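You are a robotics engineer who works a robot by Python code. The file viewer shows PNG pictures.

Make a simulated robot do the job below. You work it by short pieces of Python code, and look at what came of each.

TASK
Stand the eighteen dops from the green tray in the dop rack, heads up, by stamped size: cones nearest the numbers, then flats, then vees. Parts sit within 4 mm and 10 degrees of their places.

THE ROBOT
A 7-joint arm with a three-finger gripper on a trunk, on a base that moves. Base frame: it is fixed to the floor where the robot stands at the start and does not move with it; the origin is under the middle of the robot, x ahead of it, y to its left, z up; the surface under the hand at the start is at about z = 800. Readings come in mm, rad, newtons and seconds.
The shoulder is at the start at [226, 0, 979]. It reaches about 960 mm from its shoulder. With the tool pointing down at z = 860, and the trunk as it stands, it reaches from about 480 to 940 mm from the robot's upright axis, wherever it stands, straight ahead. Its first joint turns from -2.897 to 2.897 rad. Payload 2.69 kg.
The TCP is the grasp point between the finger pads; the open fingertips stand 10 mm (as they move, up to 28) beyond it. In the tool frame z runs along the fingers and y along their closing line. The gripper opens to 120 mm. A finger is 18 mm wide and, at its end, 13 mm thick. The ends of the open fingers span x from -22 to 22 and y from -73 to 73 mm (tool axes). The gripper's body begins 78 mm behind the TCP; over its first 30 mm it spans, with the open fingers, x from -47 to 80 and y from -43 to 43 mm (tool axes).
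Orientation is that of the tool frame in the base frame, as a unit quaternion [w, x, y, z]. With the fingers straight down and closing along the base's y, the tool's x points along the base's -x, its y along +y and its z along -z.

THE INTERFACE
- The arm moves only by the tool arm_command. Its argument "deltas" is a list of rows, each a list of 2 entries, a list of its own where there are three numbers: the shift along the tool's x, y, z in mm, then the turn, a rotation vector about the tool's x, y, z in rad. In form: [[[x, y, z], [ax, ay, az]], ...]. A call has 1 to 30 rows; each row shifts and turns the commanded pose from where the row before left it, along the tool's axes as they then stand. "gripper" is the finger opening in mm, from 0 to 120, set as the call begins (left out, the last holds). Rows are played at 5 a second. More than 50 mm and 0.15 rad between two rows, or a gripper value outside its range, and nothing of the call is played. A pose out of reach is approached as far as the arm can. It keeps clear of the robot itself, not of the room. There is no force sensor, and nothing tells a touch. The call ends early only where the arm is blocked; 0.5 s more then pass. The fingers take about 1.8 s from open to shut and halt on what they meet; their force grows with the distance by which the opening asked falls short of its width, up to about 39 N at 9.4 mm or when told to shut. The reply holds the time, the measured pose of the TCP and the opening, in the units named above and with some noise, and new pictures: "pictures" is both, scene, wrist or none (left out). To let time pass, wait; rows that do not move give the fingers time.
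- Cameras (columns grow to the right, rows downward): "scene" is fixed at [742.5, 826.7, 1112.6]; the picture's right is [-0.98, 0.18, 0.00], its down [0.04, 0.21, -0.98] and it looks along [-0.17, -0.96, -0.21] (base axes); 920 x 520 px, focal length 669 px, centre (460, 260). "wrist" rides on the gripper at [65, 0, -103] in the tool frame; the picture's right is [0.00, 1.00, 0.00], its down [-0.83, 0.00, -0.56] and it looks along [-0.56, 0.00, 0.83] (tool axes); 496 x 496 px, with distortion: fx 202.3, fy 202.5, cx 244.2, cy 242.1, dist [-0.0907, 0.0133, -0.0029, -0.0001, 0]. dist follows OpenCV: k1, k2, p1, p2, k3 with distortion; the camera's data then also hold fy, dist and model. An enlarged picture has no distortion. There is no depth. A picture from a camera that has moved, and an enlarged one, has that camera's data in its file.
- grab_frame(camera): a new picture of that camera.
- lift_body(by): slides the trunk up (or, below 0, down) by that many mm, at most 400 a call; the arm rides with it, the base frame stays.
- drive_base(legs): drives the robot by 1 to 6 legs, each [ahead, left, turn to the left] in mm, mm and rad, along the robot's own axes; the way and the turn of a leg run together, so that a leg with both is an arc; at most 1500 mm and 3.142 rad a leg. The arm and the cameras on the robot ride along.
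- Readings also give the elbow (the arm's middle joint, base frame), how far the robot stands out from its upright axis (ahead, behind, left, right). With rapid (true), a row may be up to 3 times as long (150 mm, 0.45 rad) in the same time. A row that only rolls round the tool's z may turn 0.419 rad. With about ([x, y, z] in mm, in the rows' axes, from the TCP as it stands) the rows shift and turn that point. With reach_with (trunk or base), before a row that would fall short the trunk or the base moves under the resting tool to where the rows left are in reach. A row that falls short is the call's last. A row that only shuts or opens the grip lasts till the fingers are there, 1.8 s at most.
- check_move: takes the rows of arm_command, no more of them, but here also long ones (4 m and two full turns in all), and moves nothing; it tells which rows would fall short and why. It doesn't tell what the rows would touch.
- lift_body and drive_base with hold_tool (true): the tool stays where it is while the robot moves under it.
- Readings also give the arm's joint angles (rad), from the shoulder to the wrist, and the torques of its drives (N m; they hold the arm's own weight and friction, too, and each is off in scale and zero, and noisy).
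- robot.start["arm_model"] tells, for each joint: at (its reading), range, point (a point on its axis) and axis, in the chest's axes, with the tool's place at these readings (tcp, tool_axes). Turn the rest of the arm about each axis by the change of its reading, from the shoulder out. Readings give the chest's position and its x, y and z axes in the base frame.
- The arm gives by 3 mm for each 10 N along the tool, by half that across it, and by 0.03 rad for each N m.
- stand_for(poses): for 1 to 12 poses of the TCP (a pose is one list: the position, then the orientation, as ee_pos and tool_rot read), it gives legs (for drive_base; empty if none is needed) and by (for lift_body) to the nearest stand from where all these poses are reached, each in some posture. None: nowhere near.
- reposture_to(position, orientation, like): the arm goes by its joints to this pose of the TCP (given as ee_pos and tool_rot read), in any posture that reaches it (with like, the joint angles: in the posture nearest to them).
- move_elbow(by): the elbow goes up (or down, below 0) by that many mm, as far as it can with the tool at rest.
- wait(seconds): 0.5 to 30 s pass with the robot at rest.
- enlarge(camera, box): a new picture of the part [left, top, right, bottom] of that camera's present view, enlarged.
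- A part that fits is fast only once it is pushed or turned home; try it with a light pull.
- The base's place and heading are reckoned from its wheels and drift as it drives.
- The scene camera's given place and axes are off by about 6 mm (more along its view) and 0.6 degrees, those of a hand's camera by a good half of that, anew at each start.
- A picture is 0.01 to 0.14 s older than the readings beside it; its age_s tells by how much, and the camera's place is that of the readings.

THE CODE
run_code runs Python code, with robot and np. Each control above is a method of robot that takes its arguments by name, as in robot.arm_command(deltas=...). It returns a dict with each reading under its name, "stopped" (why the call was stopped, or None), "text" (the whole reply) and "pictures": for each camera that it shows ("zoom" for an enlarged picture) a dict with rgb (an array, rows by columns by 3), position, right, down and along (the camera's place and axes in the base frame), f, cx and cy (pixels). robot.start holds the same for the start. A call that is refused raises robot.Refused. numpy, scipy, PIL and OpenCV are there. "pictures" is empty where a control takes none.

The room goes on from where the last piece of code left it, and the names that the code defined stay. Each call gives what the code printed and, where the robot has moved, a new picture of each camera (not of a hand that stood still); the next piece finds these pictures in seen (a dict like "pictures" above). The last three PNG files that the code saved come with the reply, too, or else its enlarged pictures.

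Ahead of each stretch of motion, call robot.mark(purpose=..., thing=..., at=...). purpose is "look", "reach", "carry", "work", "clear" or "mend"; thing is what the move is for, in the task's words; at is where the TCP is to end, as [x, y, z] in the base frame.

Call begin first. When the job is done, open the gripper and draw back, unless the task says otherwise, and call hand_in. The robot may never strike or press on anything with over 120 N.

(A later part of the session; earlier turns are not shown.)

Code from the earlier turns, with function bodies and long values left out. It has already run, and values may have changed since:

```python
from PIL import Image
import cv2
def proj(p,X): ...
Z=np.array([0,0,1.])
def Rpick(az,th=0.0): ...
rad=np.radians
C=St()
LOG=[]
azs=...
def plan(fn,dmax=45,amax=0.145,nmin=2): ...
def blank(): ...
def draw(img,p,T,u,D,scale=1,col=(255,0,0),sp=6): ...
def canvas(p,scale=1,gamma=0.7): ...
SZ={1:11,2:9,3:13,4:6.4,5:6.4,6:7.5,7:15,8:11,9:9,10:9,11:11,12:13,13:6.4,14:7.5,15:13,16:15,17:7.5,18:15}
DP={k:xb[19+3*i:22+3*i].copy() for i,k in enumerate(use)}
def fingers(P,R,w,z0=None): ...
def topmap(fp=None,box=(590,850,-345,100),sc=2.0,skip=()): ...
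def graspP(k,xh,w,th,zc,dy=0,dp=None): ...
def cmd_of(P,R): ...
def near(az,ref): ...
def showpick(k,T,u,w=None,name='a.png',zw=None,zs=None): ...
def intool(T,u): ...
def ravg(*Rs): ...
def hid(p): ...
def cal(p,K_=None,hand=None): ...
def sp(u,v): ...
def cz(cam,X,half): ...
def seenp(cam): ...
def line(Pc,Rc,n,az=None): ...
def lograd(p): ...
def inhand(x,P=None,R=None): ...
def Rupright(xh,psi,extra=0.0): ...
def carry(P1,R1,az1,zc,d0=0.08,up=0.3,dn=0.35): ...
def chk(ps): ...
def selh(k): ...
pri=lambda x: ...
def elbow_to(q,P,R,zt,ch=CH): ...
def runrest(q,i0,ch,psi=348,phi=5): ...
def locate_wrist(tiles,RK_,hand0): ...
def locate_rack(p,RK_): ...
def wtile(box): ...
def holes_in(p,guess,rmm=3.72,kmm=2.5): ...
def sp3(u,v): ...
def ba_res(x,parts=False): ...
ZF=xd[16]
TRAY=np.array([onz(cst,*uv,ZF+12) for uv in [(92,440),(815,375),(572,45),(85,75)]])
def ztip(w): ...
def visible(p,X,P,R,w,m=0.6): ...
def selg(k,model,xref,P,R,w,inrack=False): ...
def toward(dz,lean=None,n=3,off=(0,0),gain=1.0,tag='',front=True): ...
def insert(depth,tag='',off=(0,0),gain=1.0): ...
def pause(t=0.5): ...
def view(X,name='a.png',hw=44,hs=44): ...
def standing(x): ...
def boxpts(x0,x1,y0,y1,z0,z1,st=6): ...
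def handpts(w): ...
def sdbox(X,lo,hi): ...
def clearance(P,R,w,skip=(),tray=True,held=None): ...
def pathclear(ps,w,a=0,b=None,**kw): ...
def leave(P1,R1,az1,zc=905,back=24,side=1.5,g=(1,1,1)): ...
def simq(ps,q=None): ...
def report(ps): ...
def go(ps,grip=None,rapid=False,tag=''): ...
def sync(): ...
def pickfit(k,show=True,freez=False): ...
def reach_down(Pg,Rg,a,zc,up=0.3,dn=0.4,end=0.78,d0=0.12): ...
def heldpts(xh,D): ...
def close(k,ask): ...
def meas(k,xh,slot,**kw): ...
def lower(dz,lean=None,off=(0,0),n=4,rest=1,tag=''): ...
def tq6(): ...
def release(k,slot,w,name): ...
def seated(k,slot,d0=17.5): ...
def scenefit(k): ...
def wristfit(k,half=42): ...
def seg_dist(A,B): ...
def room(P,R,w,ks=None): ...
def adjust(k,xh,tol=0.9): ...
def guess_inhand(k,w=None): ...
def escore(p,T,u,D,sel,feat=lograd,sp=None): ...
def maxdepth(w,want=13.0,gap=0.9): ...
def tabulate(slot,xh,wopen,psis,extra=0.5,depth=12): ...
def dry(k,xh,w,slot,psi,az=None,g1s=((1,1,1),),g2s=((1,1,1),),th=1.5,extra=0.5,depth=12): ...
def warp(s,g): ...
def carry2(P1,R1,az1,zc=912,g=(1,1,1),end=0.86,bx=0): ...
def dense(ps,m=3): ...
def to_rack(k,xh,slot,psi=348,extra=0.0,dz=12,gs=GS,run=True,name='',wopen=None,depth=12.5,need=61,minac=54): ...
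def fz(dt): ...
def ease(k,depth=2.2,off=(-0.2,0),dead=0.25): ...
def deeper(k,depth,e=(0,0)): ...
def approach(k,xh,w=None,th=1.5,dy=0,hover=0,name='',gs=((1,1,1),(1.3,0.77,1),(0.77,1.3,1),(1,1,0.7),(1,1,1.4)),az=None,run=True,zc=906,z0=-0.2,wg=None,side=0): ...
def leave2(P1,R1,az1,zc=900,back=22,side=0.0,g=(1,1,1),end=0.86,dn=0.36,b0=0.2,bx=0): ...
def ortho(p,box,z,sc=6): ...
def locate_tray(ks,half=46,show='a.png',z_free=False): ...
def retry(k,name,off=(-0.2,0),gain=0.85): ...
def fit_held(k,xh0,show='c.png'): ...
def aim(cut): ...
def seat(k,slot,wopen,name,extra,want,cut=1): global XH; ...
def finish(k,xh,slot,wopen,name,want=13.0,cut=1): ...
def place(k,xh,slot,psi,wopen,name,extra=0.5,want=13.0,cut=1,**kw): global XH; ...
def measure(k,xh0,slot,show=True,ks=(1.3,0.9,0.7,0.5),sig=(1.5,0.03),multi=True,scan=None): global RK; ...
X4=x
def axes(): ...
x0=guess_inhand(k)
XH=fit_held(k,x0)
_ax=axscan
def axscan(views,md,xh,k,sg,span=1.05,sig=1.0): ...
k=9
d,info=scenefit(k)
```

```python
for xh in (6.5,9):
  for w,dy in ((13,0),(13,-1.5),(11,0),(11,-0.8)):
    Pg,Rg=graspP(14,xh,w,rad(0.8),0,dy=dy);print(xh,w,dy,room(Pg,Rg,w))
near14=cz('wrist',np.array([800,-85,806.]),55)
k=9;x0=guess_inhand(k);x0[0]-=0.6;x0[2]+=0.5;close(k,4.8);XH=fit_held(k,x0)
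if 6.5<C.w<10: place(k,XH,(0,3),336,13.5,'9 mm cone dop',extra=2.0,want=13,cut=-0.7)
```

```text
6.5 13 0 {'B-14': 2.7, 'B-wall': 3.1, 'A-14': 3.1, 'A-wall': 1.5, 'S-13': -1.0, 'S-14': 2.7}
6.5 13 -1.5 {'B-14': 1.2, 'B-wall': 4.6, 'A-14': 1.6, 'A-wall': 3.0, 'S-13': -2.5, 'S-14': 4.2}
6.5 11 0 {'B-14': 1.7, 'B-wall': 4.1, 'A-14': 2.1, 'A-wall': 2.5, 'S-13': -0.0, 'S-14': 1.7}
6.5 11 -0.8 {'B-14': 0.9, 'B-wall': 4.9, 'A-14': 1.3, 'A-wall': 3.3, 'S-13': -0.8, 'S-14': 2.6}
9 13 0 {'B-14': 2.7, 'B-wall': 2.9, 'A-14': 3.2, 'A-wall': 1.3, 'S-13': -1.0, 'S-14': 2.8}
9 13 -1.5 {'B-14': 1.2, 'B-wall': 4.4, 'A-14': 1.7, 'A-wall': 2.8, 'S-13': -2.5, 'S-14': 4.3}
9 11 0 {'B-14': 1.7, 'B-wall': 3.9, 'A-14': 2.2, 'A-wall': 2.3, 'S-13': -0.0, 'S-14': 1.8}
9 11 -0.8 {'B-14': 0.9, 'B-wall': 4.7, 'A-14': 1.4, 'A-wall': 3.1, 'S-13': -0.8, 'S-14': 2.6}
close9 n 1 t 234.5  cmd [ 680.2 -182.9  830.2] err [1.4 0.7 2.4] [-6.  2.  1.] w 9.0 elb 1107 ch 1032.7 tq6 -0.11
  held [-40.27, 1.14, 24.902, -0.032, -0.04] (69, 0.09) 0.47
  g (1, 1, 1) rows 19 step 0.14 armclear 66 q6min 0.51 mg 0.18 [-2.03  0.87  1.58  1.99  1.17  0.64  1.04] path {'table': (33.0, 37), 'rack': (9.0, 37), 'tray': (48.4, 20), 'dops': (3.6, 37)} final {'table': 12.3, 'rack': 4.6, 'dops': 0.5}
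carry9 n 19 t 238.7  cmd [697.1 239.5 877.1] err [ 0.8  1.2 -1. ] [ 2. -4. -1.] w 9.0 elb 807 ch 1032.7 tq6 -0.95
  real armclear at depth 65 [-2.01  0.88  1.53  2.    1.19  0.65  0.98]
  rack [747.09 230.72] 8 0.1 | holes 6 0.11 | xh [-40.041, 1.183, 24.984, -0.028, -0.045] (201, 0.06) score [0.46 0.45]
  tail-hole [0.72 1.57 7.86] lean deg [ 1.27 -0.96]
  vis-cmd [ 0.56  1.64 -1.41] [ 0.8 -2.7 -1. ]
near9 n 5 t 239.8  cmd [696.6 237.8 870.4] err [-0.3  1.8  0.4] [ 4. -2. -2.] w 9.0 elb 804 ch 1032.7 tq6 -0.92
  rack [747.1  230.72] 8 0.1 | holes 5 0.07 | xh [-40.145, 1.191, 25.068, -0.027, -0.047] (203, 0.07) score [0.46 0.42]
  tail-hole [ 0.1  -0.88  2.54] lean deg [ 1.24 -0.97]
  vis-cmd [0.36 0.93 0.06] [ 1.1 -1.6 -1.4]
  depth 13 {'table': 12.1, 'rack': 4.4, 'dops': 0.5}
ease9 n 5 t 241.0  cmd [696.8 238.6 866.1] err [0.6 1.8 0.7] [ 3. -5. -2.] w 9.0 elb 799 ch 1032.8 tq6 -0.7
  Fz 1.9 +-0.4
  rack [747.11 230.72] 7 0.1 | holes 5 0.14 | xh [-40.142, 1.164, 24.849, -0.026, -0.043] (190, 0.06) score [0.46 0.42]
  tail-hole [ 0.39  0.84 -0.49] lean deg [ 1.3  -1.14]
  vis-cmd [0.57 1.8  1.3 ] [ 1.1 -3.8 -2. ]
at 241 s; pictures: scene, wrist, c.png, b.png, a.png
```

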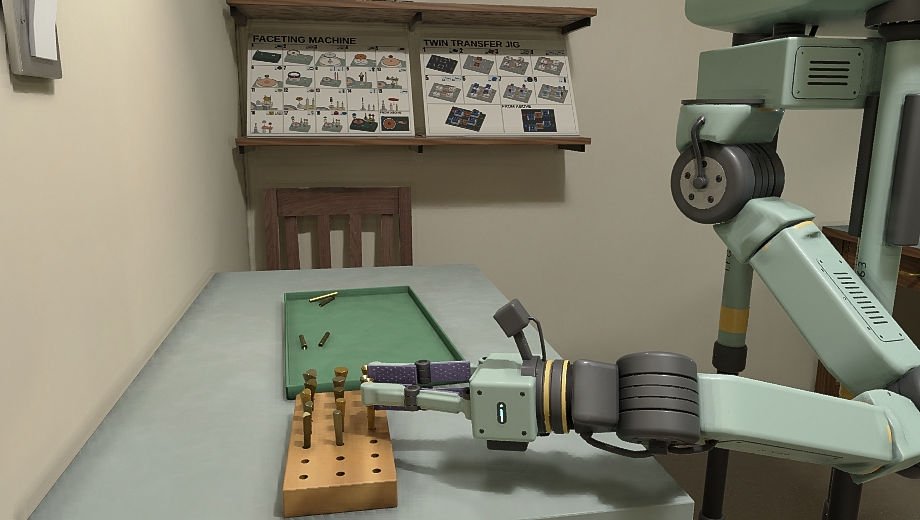

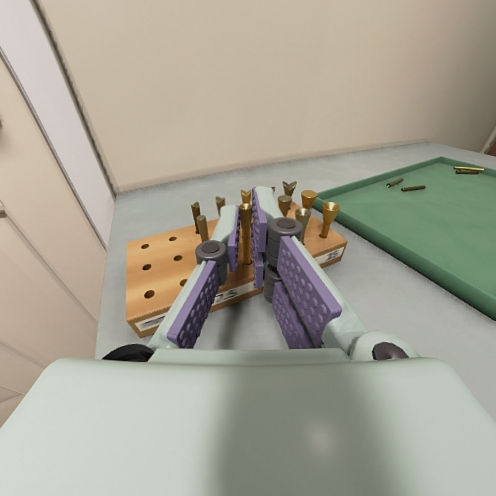

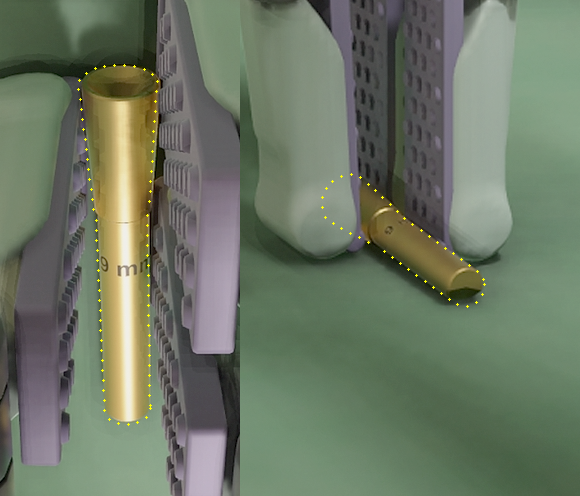

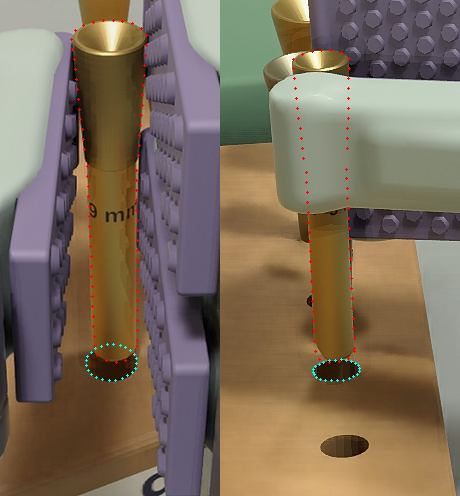

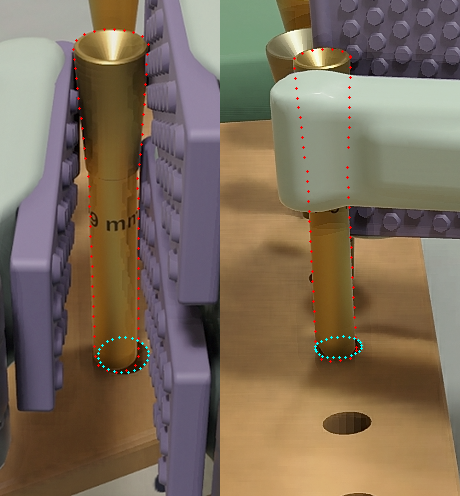

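```python
import inspect
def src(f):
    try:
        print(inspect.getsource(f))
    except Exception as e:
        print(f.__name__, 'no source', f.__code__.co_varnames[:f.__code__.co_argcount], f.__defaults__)
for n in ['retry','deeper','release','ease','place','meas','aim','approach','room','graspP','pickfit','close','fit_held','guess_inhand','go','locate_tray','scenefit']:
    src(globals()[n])
print(k,XH,C.P,C.depth)
blank()
```

```text
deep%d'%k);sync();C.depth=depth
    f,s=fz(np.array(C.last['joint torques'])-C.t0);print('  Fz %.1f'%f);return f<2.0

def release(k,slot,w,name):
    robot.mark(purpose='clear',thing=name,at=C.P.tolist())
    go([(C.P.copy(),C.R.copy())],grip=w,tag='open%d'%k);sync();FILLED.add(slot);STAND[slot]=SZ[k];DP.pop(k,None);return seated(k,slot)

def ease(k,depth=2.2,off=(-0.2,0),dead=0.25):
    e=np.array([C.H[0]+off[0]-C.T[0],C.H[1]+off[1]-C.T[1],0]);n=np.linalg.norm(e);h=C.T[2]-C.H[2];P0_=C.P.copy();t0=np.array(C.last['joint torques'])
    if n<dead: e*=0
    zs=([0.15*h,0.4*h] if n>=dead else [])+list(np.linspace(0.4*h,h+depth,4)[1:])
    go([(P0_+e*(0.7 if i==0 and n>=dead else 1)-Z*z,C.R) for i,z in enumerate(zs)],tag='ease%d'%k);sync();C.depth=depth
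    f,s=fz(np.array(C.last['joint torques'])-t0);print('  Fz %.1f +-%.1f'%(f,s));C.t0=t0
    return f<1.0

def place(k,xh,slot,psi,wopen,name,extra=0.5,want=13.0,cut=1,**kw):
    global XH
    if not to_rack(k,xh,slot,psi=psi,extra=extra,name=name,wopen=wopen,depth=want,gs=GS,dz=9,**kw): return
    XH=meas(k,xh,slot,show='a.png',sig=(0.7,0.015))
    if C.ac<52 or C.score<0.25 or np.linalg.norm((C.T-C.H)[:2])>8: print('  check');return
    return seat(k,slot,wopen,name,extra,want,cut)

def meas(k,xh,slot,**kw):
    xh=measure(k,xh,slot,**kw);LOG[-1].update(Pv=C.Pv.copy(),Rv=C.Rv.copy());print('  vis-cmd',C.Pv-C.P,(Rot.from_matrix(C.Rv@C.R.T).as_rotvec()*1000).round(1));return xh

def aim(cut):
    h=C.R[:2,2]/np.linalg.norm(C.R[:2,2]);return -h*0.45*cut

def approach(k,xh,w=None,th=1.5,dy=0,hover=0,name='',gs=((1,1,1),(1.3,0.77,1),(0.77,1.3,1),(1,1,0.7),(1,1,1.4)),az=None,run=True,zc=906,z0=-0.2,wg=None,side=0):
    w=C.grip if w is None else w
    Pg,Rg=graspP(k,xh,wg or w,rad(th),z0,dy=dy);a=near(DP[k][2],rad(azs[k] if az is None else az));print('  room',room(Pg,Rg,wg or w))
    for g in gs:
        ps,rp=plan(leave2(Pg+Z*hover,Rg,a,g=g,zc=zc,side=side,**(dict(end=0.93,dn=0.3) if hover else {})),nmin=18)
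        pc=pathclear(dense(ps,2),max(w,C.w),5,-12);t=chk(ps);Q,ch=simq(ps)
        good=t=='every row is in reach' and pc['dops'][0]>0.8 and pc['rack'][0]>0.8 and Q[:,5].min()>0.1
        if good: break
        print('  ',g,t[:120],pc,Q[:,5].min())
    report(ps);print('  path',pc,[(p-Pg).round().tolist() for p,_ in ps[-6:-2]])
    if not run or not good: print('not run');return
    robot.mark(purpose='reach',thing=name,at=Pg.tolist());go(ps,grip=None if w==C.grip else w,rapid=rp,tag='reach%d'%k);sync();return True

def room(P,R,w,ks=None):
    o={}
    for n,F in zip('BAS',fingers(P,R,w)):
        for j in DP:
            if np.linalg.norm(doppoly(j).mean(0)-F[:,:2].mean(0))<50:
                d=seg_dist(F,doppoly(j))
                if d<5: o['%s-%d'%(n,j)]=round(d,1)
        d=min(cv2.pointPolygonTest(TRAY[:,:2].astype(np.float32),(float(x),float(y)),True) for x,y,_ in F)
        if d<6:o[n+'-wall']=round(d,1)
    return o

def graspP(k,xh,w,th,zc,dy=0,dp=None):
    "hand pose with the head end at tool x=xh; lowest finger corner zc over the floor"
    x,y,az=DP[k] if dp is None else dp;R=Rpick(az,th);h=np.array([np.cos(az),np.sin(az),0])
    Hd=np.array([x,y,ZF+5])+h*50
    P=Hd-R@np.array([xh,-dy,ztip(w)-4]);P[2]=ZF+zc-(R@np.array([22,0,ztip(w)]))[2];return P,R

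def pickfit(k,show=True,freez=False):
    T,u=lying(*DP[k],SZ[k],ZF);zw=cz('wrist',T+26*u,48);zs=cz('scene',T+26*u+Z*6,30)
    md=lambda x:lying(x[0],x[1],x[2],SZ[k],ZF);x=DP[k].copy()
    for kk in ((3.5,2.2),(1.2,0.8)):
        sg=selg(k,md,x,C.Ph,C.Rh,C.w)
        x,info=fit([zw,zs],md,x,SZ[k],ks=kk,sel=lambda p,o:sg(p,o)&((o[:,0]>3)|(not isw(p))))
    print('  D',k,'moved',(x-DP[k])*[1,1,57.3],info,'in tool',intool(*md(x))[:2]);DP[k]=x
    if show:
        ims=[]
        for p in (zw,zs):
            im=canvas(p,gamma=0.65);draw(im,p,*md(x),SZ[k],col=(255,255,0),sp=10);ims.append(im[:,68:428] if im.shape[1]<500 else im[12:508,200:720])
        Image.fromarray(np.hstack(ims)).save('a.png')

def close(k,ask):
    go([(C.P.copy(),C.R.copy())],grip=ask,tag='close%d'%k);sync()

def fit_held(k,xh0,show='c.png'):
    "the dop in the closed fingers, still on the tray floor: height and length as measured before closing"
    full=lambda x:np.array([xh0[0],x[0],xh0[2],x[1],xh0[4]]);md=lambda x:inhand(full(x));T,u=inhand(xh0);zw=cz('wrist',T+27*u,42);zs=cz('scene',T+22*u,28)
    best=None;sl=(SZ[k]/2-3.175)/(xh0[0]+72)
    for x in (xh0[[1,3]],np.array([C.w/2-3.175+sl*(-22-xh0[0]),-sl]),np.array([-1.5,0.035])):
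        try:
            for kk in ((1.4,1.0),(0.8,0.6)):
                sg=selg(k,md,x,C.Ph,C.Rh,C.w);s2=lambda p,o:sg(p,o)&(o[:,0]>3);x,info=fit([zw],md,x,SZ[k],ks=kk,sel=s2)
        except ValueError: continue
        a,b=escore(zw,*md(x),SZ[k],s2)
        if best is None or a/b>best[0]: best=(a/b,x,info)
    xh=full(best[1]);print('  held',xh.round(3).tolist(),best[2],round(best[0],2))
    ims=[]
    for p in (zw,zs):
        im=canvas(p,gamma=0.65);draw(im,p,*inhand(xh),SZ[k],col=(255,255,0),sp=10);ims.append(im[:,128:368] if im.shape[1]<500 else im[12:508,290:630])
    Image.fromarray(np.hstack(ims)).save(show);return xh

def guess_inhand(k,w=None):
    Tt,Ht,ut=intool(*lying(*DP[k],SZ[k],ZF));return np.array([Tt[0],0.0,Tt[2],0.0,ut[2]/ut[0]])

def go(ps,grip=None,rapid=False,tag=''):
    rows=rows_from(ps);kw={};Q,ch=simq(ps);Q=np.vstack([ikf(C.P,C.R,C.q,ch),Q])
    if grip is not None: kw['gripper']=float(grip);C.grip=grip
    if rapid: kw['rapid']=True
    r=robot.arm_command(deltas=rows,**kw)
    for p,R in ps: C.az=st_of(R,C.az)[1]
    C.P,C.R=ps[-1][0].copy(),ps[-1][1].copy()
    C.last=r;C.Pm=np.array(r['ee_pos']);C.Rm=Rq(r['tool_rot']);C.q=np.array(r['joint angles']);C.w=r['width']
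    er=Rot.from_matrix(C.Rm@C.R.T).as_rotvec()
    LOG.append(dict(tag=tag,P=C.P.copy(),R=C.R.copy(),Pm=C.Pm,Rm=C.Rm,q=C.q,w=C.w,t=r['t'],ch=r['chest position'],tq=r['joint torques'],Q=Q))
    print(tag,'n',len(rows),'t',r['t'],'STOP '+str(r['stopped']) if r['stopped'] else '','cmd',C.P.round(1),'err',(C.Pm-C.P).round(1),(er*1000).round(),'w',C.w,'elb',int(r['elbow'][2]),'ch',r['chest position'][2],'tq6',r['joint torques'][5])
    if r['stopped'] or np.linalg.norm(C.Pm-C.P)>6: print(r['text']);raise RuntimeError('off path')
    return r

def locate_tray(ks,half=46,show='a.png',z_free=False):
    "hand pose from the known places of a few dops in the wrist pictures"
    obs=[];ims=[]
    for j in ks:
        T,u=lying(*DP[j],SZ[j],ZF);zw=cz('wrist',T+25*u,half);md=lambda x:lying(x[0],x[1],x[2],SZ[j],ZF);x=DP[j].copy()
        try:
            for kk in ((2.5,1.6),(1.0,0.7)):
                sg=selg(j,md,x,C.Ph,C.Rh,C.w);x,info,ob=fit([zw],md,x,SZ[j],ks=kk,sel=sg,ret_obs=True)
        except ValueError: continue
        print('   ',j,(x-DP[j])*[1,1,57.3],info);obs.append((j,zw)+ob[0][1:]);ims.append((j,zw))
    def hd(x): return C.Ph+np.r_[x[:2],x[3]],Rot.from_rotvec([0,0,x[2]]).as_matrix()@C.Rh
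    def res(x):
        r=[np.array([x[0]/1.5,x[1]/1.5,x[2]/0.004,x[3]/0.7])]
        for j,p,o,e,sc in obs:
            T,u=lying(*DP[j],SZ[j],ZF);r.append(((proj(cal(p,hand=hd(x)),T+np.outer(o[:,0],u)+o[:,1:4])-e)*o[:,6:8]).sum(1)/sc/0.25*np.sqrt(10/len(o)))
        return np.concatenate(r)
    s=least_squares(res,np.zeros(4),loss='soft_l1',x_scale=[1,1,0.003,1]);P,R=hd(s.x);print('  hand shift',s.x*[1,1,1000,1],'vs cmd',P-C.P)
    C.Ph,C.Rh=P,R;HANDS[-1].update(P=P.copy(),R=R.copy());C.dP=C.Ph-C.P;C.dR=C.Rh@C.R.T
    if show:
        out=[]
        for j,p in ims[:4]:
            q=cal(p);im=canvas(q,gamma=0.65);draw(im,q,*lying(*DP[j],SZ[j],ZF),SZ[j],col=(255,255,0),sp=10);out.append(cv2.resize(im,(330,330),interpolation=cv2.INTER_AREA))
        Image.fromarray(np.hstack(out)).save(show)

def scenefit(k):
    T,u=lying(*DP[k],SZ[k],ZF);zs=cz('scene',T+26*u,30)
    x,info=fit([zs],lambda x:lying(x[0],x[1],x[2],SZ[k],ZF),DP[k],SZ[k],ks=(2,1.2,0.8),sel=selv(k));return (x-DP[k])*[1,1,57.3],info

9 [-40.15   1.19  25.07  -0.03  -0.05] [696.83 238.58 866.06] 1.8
at 241 s; pictures: z.png
```

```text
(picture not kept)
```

```python
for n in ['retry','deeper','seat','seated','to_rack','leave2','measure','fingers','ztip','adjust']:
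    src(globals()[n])
blank()
```

```text
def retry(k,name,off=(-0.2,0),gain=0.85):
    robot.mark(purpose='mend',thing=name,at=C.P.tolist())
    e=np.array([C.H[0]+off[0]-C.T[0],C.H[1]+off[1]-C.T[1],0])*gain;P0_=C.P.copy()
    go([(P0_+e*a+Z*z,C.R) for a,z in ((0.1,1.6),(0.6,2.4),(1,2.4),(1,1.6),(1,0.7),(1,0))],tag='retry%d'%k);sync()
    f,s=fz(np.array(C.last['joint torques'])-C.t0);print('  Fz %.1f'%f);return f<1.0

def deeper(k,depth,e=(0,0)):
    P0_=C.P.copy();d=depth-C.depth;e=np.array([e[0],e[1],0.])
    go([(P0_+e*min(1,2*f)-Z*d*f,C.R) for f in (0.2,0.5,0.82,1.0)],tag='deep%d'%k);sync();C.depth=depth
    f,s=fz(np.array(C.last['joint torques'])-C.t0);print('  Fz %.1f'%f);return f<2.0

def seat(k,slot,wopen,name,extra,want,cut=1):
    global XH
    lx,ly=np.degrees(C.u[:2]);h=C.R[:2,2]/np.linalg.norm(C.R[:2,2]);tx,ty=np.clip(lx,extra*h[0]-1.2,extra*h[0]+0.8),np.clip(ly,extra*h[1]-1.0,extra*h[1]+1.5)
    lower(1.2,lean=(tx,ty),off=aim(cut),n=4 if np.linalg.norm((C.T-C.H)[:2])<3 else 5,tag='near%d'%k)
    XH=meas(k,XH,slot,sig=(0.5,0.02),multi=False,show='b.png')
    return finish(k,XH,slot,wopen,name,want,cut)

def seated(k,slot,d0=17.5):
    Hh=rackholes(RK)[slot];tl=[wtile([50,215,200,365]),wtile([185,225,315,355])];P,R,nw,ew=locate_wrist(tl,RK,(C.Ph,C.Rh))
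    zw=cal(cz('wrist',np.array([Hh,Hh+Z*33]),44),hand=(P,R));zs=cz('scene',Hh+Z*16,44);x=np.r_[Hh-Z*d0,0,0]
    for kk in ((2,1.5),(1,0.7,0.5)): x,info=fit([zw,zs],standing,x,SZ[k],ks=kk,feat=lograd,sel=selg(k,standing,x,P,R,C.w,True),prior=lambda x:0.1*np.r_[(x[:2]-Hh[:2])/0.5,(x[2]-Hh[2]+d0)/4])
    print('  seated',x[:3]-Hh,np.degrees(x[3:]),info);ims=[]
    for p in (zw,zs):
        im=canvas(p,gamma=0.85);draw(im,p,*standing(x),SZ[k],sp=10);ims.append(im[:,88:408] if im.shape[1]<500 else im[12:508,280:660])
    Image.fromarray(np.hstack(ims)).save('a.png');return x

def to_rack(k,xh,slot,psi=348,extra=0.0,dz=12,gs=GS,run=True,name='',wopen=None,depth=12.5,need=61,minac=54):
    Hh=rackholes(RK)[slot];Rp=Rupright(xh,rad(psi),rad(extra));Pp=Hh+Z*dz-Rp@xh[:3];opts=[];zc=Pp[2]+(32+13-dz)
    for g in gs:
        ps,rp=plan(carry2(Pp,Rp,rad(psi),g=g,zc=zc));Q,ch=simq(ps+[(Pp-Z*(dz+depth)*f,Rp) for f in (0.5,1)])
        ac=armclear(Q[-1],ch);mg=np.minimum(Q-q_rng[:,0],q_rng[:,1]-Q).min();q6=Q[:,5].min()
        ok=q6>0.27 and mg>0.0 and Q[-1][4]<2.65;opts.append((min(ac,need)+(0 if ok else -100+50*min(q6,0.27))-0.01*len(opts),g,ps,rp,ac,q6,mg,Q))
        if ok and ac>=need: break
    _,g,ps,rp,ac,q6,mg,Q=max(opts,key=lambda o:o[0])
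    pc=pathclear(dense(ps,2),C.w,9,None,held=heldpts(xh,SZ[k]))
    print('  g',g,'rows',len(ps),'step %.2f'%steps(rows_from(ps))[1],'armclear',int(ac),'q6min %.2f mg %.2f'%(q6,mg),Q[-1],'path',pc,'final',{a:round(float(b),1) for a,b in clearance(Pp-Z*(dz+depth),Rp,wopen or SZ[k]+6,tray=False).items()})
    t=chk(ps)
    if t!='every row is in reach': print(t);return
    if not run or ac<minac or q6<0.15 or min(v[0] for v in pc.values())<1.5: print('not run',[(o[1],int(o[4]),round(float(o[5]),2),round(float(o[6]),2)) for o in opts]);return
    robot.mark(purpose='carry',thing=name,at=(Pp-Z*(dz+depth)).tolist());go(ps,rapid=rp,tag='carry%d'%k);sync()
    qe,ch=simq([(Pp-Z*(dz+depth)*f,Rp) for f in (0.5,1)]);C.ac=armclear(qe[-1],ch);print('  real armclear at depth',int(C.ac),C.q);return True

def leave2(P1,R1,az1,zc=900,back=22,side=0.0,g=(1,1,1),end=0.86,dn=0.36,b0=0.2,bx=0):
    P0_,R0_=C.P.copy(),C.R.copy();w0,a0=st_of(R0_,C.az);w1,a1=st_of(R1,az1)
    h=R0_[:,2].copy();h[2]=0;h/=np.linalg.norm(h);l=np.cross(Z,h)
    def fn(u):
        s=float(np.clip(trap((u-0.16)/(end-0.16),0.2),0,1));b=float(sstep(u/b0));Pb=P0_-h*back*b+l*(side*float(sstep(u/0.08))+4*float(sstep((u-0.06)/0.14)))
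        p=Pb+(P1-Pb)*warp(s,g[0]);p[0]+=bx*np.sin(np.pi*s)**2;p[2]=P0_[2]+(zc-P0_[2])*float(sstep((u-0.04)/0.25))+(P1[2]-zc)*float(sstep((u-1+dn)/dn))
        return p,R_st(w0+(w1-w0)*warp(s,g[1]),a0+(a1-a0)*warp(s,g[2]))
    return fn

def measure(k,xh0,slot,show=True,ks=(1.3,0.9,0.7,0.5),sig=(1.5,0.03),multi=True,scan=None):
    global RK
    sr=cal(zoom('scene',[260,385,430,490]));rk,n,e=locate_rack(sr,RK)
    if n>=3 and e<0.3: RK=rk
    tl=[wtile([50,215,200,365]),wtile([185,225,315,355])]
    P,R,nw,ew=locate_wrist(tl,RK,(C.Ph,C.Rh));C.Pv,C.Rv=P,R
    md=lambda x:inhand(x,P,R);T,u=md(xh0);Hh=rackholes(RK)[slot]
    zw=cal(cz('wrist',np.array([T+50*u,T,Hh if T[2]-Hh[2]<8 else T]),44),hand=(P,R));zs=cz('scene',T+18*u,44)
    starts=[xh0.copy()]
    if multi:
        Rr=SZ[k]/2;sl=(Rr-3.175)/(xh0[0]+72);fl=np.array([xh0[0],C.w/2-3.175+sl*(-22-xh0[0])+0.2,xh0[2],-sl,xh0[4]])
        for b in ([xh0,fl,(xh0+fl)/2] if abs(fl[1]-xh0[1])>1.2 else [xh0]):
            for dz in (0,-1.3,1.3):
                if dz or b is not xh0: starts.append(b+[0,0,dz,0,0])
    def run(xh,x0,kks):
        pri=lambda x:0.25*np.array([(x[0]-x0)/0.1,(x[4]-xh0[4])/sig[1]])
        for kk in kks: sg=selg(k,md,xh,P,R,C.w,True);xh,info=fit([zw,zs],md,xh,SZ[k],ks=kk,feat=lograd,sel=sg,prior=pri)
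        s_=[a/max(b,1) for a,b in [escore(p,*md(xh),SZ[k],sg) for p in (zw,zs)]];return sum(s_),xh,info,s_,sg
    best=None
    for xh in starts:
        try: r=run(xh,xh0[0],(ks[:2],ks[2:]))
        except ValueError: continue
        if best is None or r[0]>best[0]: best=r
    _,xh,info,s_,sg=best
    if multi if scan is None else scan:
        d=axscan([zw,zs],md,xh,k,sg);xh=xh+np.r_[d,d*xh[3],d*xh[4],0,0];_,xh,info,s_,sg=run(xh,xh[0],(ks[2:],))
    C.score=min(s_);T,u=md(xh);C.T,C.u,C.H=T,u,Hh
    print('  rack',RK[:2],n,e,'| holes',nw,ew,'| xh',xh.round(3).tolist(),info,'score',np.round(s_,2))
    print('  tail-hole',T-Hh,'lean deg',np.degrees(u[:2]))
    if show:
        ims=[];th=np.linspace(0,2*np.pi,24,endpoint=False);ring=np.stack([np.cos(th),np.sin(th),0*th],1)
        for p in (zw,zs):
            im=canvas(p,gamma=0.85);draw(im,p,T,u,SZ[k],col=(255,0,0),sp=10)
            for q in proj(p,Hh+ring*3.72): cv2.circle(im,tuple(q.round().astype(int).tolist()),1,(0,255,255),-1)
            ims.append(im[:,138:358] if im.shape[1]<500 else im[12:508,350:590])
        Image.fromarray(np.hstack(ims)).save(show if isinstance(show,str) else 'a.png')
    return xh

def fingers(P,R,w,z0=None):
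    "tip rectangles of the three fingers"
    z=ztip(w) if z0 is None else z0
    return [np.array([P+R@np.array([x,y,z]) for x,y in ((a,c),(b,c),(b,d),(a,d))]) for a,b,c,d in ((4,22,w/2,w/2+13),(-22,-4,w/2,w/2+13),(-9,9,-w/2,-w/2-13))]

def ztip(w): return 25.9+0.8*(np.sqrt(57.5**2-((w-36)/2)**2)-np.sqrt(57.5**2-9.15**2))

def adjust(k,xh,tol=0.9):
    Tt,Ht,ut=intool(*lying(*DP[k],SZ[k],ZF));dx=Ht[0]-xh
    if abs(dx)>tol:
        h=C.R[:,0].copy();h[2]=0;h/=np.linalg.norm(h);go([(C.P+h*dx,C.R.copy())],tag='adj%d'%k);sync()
at 241 s; pictures: z.png
```

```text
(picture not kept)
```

```python
if retry(k,'9 mm cone dop',off=aim(-0.5),gain=0.8):
    robot.mark(purpose='carry',thing='9 mm cone dop',at=(C.P-Z*11.2).tolist())
    if deeper(k,13,e=(-0.2,0.1)): release(k,(0,3),13.5,'9 mm cone dop')
else: meas(k,XH,(0,3),multi=False,sig=(0.2,0.02))
blank()
```

```text
retry9 n 6 t 242.4  cmd [696.7 237.8 866.1] err [-0.1  0.8 -0.1] [ 2. -4. -3.] w 9.0 elb 799 ch 1032.8 tq6 -0.75
  Fz 2.1
  rack [747.1  230.72] 8 0.09 | holes 6 0.17 | xh [-40.045, 1.134, 24.646, -0.025, -0.045] (193, 0.06) score [0.45 0.41]
  tail-hole [ 0.3  -1.17 -0.14] lean deg [ 1.2  -1.11]
  vis-cmd [0.81 0.44 1.56] [ 0.7 -3.3 -1.7]
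at 242 s; pictures: scene, wrist, a.png, z.png
```

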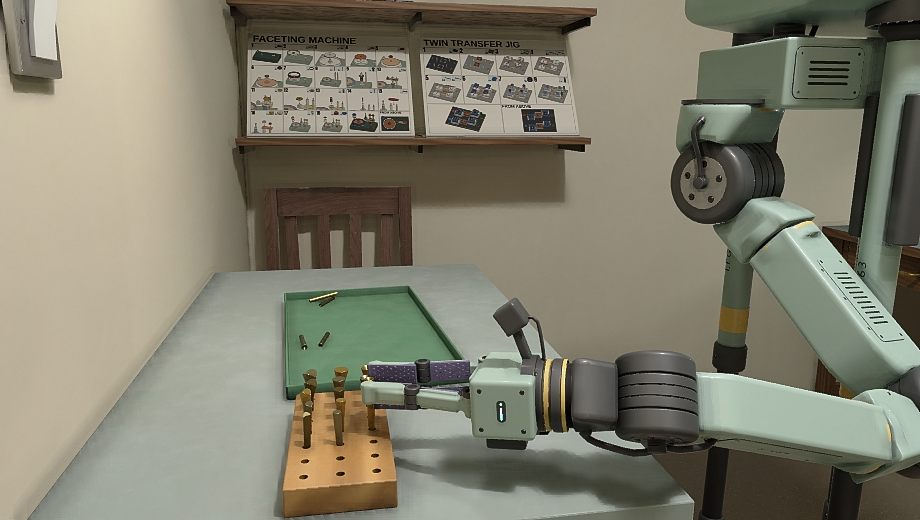

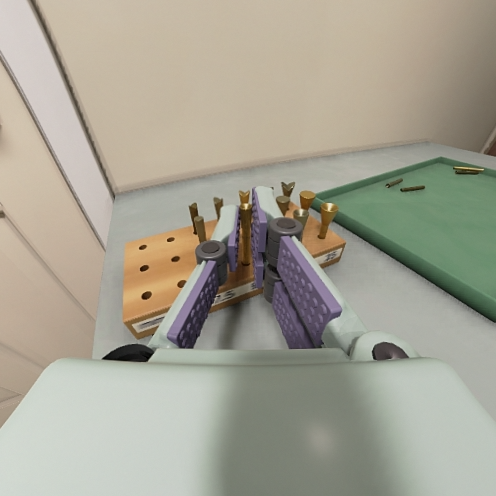

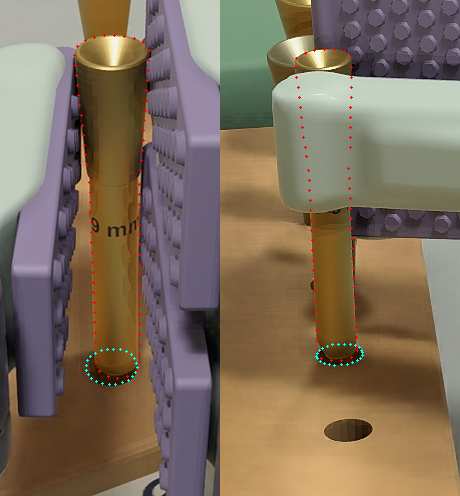

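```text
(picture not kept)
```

```python
zw=cal(cz('wrist',C.H,10),hand=(C.Pv,C.Rv));zs=cz('scene',C.H,10)
th=np.linspace(0,2*np.pi,24,endpoint=False);ring=np.stack([np.cos(th),np.sin(th),0*th],1)
ims=[]
for p in (zw,zs):
    im=canvas(p,gamma=0.85);draw(im,p,C.T,C.u,SZ[k],col=(255,0,0),sp=10)
    for q in proj(p,C.H+ring*3.72): cv2.circle(im,tuple(q.round().astype(int).tolist()),1,(0,255,255),-1)
    ims.append(im if im.shape[1]<500 else im[12:508,212:708])
Image.fromarray(np.hstack(ims)).save('a.png')
for L in LOG[-6:]:
    print(L['tag'],L['P'].round(2),(L['Pm']-L['P']).round(2),(L['Pv']-L['P']).round(2) if 'Pv' in L else None,np.round(L['q'],4),L['tq'])
```

```text
reach9 [ 680.23 -182.87  830.15] [1.47 0.57 2.45] None [-0.53  1.79  1.65  1.83  1.38  1.45 -0.01] [-2.01, 13.15, -9.61, -1.71, -0.01, -0.12, 0.24]
close9 [ 680.23 -182.87  830.15] [1.37 0.67 2.45] None [-0.53  1.79  1.65  1.83  1.38  1.45 -0.01] [-1.18, 13.39, -9.29, -2.26, -0.05, -0.11, 0.24]
carry9 [697.07 239.53 877.05] [ 0.83  1.17 -0.95] [ 0.56  1.64 -1.41] [-2.01  0.88  1.53  2.    1.19  0.65  0.98] [-1.28, 9.16, -8.0, 3.07, -0.93, -0.95, 0.16]
near9 [696.64 237.83 870.39] [-0.34  1.77  0.41] [0.36 0.93 0.06] [-2.02  0.87  1.54  2.01  1.2   0.65  0.99] [-0.99, 8.89, -8.07, 3.13, -1.05, -0.92, 0.18]
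ease9 [696.83 238.58 866.06] [0.57 1.82 0.74] [0.57 1.8  1.3 ] [-2.02  0.87  1.54  2.    1.19  0.65  1.  ] [-1.92, 8.24, -7.15, 2.99, -0.68, -0.7, 0.26]
retry9 [696.68 237.83 866.06] [-0.08  0.77 -0.06] [0.81 0.44 1.56] [-2.02  0.87  1.55  2.    1.2   0.65  1.  ] [-1.21, 8.46, -7.67, 2.26, -0.6, -0.75, 0.24]
at 242 s; pictures: a.png
```

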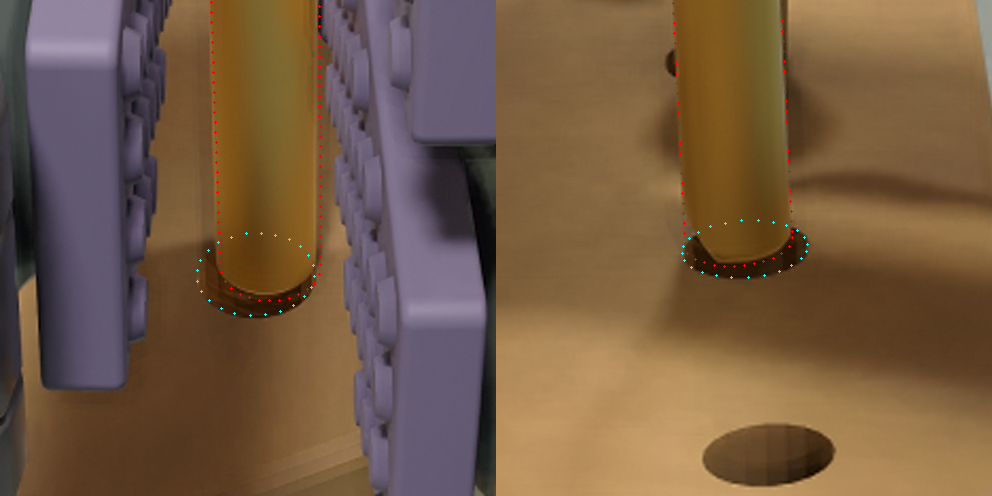

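```python
robot.mark(purpose='mend',thing='9 mm cone dop',at=C.P.tolist())
P0_=C.P.copy();e=np.array([-0.15,0.6,0])
go([(P0_+e*a+Z*z,C.R) for a,z in ((0.5,0.4),(1,0.4),(1,0),(1,-0.3))],tag='slide9');sync();C.depth+=0.3
f,s=fz(np.array(C.last['joint torques'])-C.t0);print('Fz',f,s)
XH=meas(k,XH,(0,3),multi=False,sig=(0.2,0.02))
```

```text
slide9 n 4 t 243.3  cmd [696.5 238.4 865.8] err [0.9 1.7 0.4] [ 2. -3. -4.] w 9.0 elb 799 ch 1032.7 tq6 -0.95
Fz -0.23096029486631126 0.3859335922629999
  rack [747.11 230.72] 7 0.1 | holes 6 0.15 | xh [-40.198, 1.145, 25.043, -0.026, -0.045] (188, 0.05) score [0.46 0.48]
  tail-hole [ 1.06 -0.52 -1.22] lean deg [ 1.29 -1.06]
  vis-cmd [1.46 0.64 0.99] [ 0.8 -1.5 -1.4]
at 243 s; pictures: scene, wrist, a.png
```

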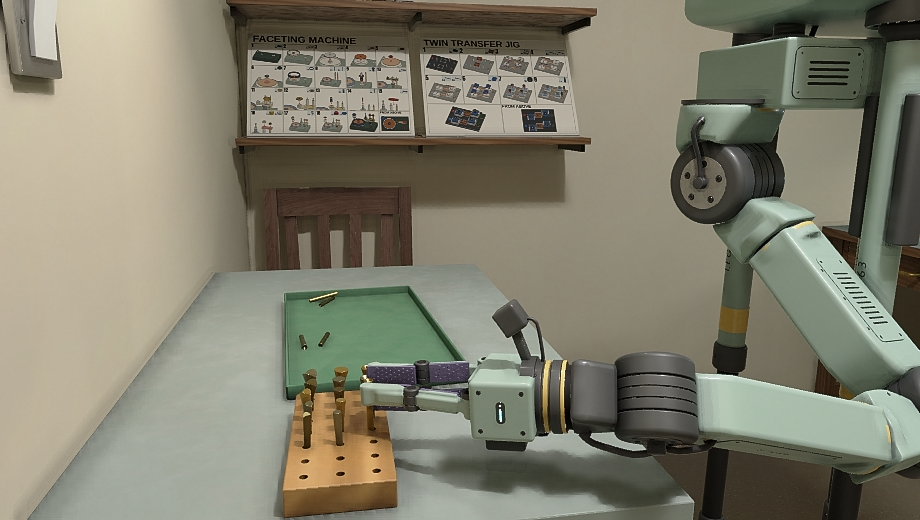

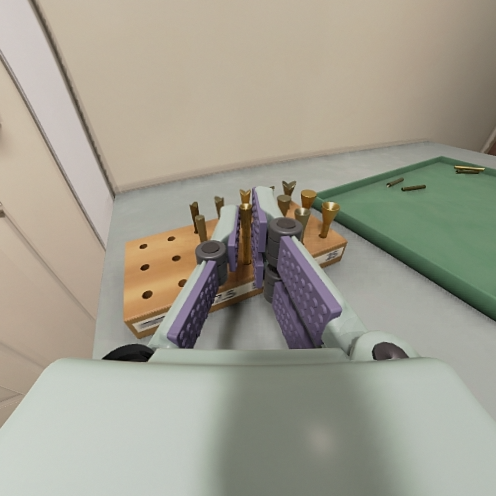

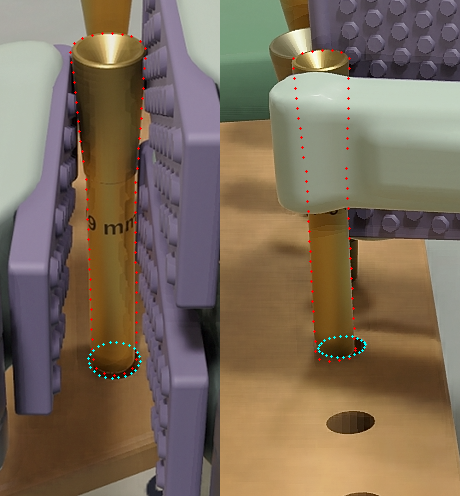

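```python
robot.mark(purpose='carry',thing='9 mm cone dop',at=(C.P-Z*(13.5-C.depth)).tolist())
if deeper(k,13.5,e=(-0.8,0.2)): release(k,(0,3),13.6,'9 mm cone dop')
blank()
```

```text
deep9 n 4 t 244.5  cmd [695.7 238.6 854.4] err [0.3 1.3 1.2] [ 2. -3. -1.] w 9.0 elb 792 ch 1032.7 tq6 -0.81
  Fz 0.2
open9 n 1 t 245.0  cmd [695.7 238.6 854.4] err [0.3 1.3 1.1] [-0. -1. -1.] w 13.6 elb 792 ch 1032.7 tq6 -0.92
  seated [  0.32   0.06 -18.15] [ 0.64 -0.14] (114, 0.04)
at 245 s; pictures: scene, wrist, a.png, z.png
```

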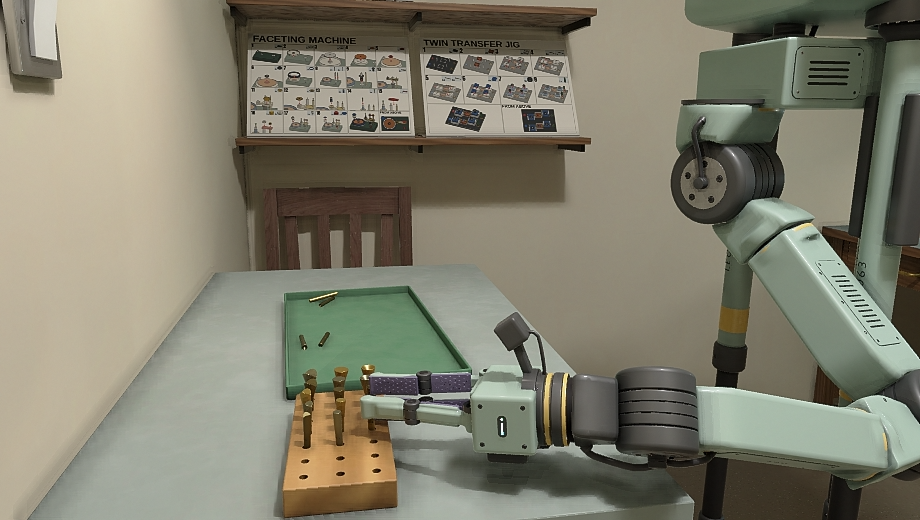

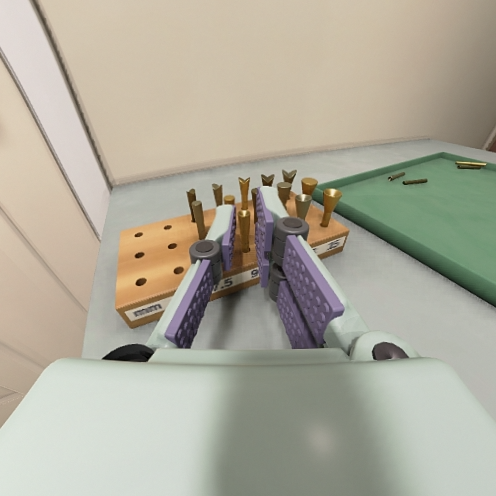

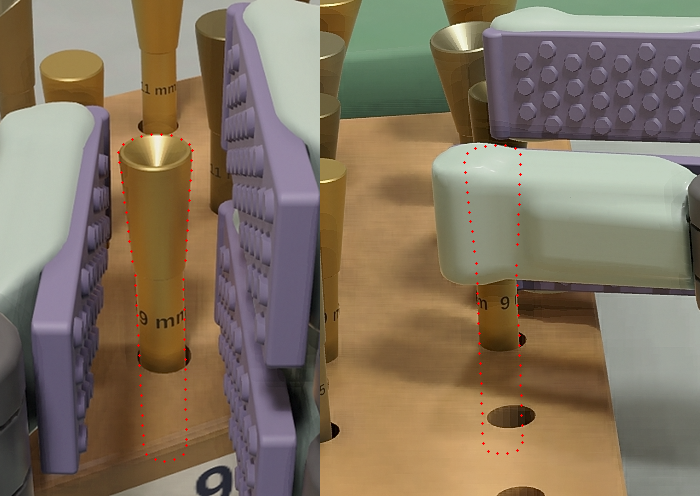

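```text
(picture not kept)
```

```python
print(DP,X4,TRAY,azs)
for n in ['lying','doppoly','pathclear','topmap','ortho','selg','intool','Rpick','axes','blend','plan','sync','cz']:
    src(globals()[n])
zs=cz('scene',np.array([775,-300,810.]),40)
Image.fromarray(canvas(zs,gamma=0.7)).save('a.png')
```

```text
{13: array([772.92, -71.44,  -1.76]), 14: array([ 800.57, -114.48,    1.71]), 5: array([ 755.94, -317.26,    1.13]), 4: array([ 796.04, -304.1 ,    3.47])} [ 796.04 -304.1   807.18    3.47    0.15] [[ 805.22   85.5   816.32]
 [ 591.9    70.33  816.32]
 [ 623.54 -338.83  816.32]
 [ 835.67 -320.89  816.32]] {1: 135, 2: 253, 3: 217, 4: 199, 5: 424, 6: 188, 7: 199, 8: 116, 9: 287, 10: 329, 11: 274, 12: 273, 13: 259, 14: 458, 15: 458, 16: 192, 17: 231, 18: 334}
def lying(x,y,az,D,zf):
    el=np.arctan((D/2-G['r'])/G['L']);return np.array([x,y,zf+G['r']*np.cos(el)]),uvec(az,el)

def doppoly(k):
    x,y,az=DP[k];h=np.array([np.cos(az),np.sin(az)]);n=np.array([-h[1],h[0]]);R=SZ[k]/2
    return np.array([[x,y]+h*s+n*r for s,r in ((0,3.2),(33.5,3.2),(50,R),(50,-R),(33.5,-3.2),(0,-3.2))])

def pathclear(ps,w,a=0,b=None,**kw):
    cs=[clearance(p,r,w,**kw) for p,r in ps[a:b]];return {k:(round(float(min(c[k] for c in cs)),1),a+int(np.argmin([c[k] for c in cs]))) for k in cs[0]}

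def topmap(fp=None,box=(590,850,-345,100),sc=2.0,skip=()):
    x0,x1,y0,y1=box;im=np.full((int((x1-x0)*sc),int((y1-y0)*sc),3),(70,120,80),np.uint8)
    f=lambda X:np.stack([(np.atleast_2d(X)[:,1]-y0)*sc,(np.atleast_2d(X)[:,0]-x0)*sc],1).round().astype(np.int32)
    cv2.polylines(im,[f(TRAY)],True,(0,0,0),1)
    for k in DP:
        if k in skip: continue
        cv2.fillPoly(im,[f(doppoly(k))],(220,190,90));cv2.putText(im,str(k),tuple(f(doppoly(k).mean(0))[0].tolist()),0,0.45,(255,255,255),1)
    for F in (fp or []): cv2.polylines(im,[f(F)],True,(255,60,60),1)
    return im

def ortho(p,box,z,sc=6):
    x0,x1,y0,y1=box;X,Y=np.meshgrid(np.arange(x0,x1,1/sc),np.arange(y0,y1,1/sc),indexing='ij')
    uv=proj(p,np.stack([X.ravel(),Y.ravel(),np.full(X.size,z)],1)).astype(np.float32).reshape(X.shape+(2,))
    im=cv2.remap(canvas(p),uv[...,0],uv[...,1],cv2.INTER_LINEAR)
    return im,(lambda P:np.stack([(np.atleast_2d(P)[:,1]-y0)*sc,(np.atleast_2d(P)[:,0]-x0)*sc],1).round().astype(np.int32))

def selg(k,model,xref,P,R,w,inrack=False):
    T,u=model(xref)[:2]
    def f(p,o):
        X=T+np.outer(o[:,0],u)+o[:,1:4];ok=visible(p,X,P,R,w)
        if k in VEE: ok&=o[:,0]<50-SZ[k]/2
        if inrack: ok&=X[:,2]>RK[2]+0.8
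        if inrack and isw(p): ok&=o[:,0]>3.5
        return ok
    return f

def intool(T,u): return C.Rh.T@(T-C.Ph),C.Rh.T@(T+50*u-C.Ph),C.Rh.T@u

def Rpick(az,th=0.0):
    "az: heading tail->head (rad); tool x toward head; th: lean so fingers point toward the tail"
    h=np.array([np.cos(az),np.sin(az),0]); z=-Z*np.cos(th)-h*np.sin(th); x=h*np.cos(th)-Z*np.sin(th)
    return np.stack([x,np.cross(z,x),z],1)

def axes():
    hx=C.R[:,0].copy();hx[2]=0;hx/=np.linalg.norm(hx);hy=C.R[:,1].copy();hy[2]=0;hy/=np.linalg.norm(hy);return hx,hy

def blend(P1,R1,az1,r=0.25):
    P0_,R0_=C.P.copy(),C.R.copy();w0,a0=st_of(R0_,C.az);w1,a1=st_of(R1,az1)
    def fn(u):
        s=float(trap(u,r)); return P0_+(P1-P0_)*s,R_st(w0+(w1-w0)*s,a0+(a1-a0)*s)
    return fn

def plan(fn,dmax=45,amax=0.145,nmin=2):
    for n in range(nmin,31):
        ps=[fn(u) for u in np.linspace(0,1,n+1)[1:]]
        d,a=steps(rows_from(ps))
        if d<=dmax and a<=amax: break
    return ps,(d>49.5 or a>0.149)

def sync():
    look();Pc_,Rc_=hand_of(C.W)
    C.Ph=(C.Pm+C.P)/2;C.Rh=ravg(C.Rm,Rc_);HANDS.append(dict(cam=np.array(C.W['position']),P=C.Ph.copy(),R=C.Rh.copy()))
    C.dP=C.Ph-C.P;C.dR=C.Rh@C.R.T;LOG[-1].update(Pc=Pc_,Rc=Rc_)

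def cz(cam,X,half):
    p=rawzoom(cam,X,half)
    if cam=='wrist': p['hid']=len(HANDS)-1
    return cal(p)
at 245 s; pictures: a.png
```

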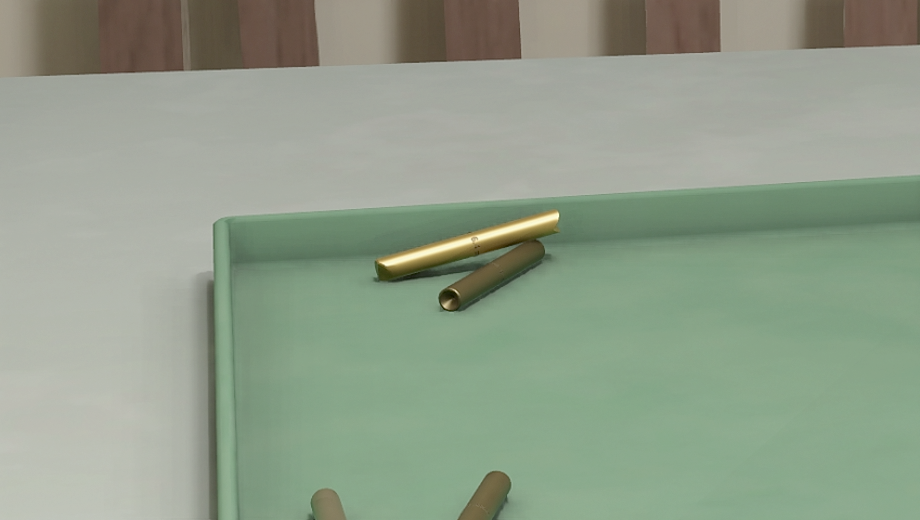

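```python
def tailP(t,w,daz,dy,zc,th=0.0):
    x,y,az=DP[4];R=Rpick(az+rad(daz),rad(th));h=np.array([np.cos(az),np.sin(az),0])
    X=np.array([x,y,ZF+4])+h*t
    P=X-R@np.array([9,-dy,ztip(w)-4]);P[2]=ZF+zc-(R@np.array([22,0,ztip(w)]))[2];return P,R
for t in (7,8,9,10):
    for daz in (-12,-6,0):
        P,R=tailP(t,10.5,daz,0.4 if daz<-3 else 0.6,0.3);print(t,daz,P.round(1),room(P,R,10.5))
P,R=tailP(8,10.5,-6,0.4,0.3)
Image.fromarray(topmap(fingers(P,R,10.5),box=(730,850,-345,-225),sc=5)).save('a.png')
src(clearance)
```

```text
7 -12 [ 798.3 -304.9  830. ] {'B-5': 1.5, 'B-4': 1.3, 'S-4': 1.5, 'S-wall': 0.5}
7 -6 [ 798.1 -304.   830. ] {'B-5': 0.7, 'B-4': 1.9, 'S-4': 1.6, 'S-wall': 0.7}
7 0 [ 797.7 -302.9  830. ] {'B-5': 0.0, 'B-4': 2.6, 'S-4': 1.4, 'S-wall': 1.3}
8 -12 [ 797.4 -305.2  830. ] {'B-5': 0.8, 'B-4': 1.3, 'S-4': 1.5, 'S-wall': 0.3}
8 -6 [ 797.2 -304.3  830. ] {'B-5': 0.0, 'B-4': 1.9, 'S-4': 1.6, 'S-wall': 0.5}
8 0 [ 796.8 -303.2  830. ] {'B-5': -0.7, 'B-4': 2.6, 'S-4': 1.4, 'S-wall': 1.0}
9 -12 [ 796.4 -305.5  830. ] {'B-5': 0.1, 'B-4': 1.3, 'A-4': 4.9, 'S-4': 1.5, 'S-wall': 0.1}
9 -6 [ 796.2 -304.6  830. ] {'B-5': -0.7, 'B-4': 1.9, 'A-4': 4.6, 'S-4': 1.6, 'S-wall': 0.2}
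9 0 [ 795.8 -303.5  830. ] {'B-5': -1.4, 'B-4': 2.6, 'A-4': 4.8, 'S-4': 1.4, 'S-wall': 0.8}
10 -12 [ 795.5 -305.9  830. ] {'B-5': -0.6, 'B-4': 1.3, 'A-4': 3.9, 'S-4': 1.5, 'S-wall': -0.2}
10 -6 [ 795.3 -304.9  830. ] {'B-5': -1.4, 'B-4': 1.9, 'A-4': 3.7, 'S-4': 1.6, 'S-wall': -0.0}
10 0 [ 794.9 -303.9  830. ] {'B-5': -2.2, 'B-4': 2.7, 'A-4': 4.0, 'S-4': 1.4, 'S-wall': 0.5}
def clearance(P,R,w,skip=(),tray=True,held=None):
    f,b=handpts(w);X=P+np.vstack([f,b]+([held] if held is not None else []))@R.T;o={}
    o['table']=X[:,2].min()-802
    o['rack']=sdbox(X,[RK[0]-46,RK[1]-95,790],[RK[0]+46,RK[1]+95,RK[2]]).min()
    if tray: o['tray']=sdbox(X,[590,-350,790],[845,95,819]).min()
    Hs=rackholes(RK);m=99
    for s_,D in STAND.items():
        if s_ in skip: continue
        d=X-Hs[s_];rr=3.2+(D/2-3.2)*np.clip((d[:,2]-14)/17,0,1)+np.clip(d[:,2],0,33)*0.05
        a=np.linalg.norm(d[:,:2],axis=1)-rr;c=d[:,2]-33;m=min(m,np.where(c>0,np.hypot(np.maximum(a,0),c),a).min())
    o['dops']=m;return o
at 245 s; pictures: a.png
```

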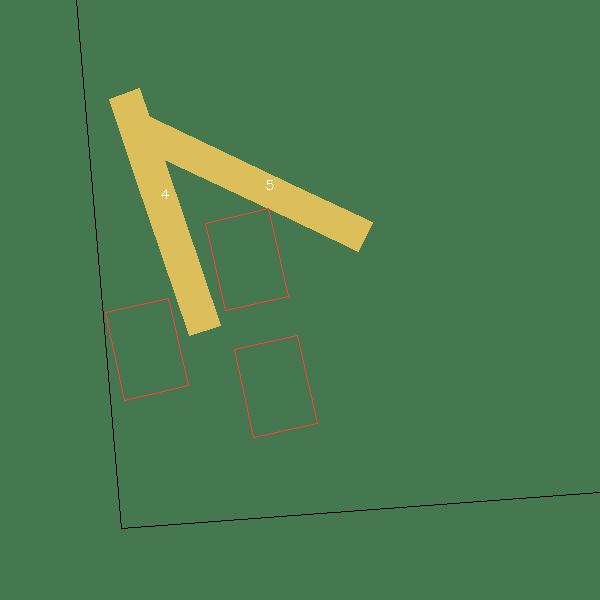

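```python
k=4
def approachP(Pg,Rg,a,hover,name,gs=((1,1,1),(1.3,0.77,1),(0.77,1.3,1),(1,1,0.7),(1,1,1.4)),zc=906,run=True):
    for g in gs:
        ps,rp=plan(leave2(Pg+Z*hover,Rg,a,g=g,zc=zc,**(dict(end=0.93,dn=0.3) if hover else {})),nmin=18)
        pc=pathclear(dense(ps,2),C.w,5,-12);t=chk(ps);Q,ch=simq(ps)
        good=t=='every row is in reach' and pc['dops'][0]>0.8 and pc['rack'][0]>0.8 and Q[:,5].min()>0.1
        if good: break
        print('  ',g,t[:120],pc,Q[:,5].min())
    report(ps);print('  path',pc,[(p-Pg).round().tolist() for p,_ in ps[-6:-2]])
    if not run or not good: print('not run');return
    robot.mark(purpose='reach',thing=name,at=Pg.tolist());go(ps,rapid=rp,tag='reach%d'%k);sync();return True
Pg,Rg=tailP(7.5,10.4,-5,0.7,0.0)
print(room(Pg,Rg,10.4))
if approachP(Pg,Rg,rad(194),18,'6.4 mm vee dop'):
    zw=cz('wrist',np.array([785,-305,808.]),62);zs=cz('scene',np.array([785,-305,815.]),36)
    Image.fromarray(canvas(zw,gamma=0.7)).save('a.png');Image.fromarray(canvas(zs,gamma=0.7)).save('b.png')
else: blank()
```

```text
{'B-5': 0.1, 'B-4': 2.2, 'S-4': 1.3, 'S-wall': 1.0}
  rows 30 steps [31.19  0.16] qend [-0.06  1.75  1.72  1.11  1.34  1.52  1.87] armclear 65 267 margin 0.22 j4
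  path {'table': (19.1, 5), 'rack': (11.4, 5), 'tray': (42.6, 47), 'dops': (4.2, 5)} [[-6.0, 27.0, 52.0], [-3.0, 12.0, 42.0], [-1.0, 3.0, 33.0], [0.0, 0.0, 25.0]]
reach4 n 30 t 251.3  cmd [ 797.5 -303.7  847.7] err [1.6 1.9 1.6] [-2. -4. -2.] w 13.6 elb 1085 ch 1032.8 tq6 -0.18
at 251 s; pictures: scene, wrist, a.png, b.png
```

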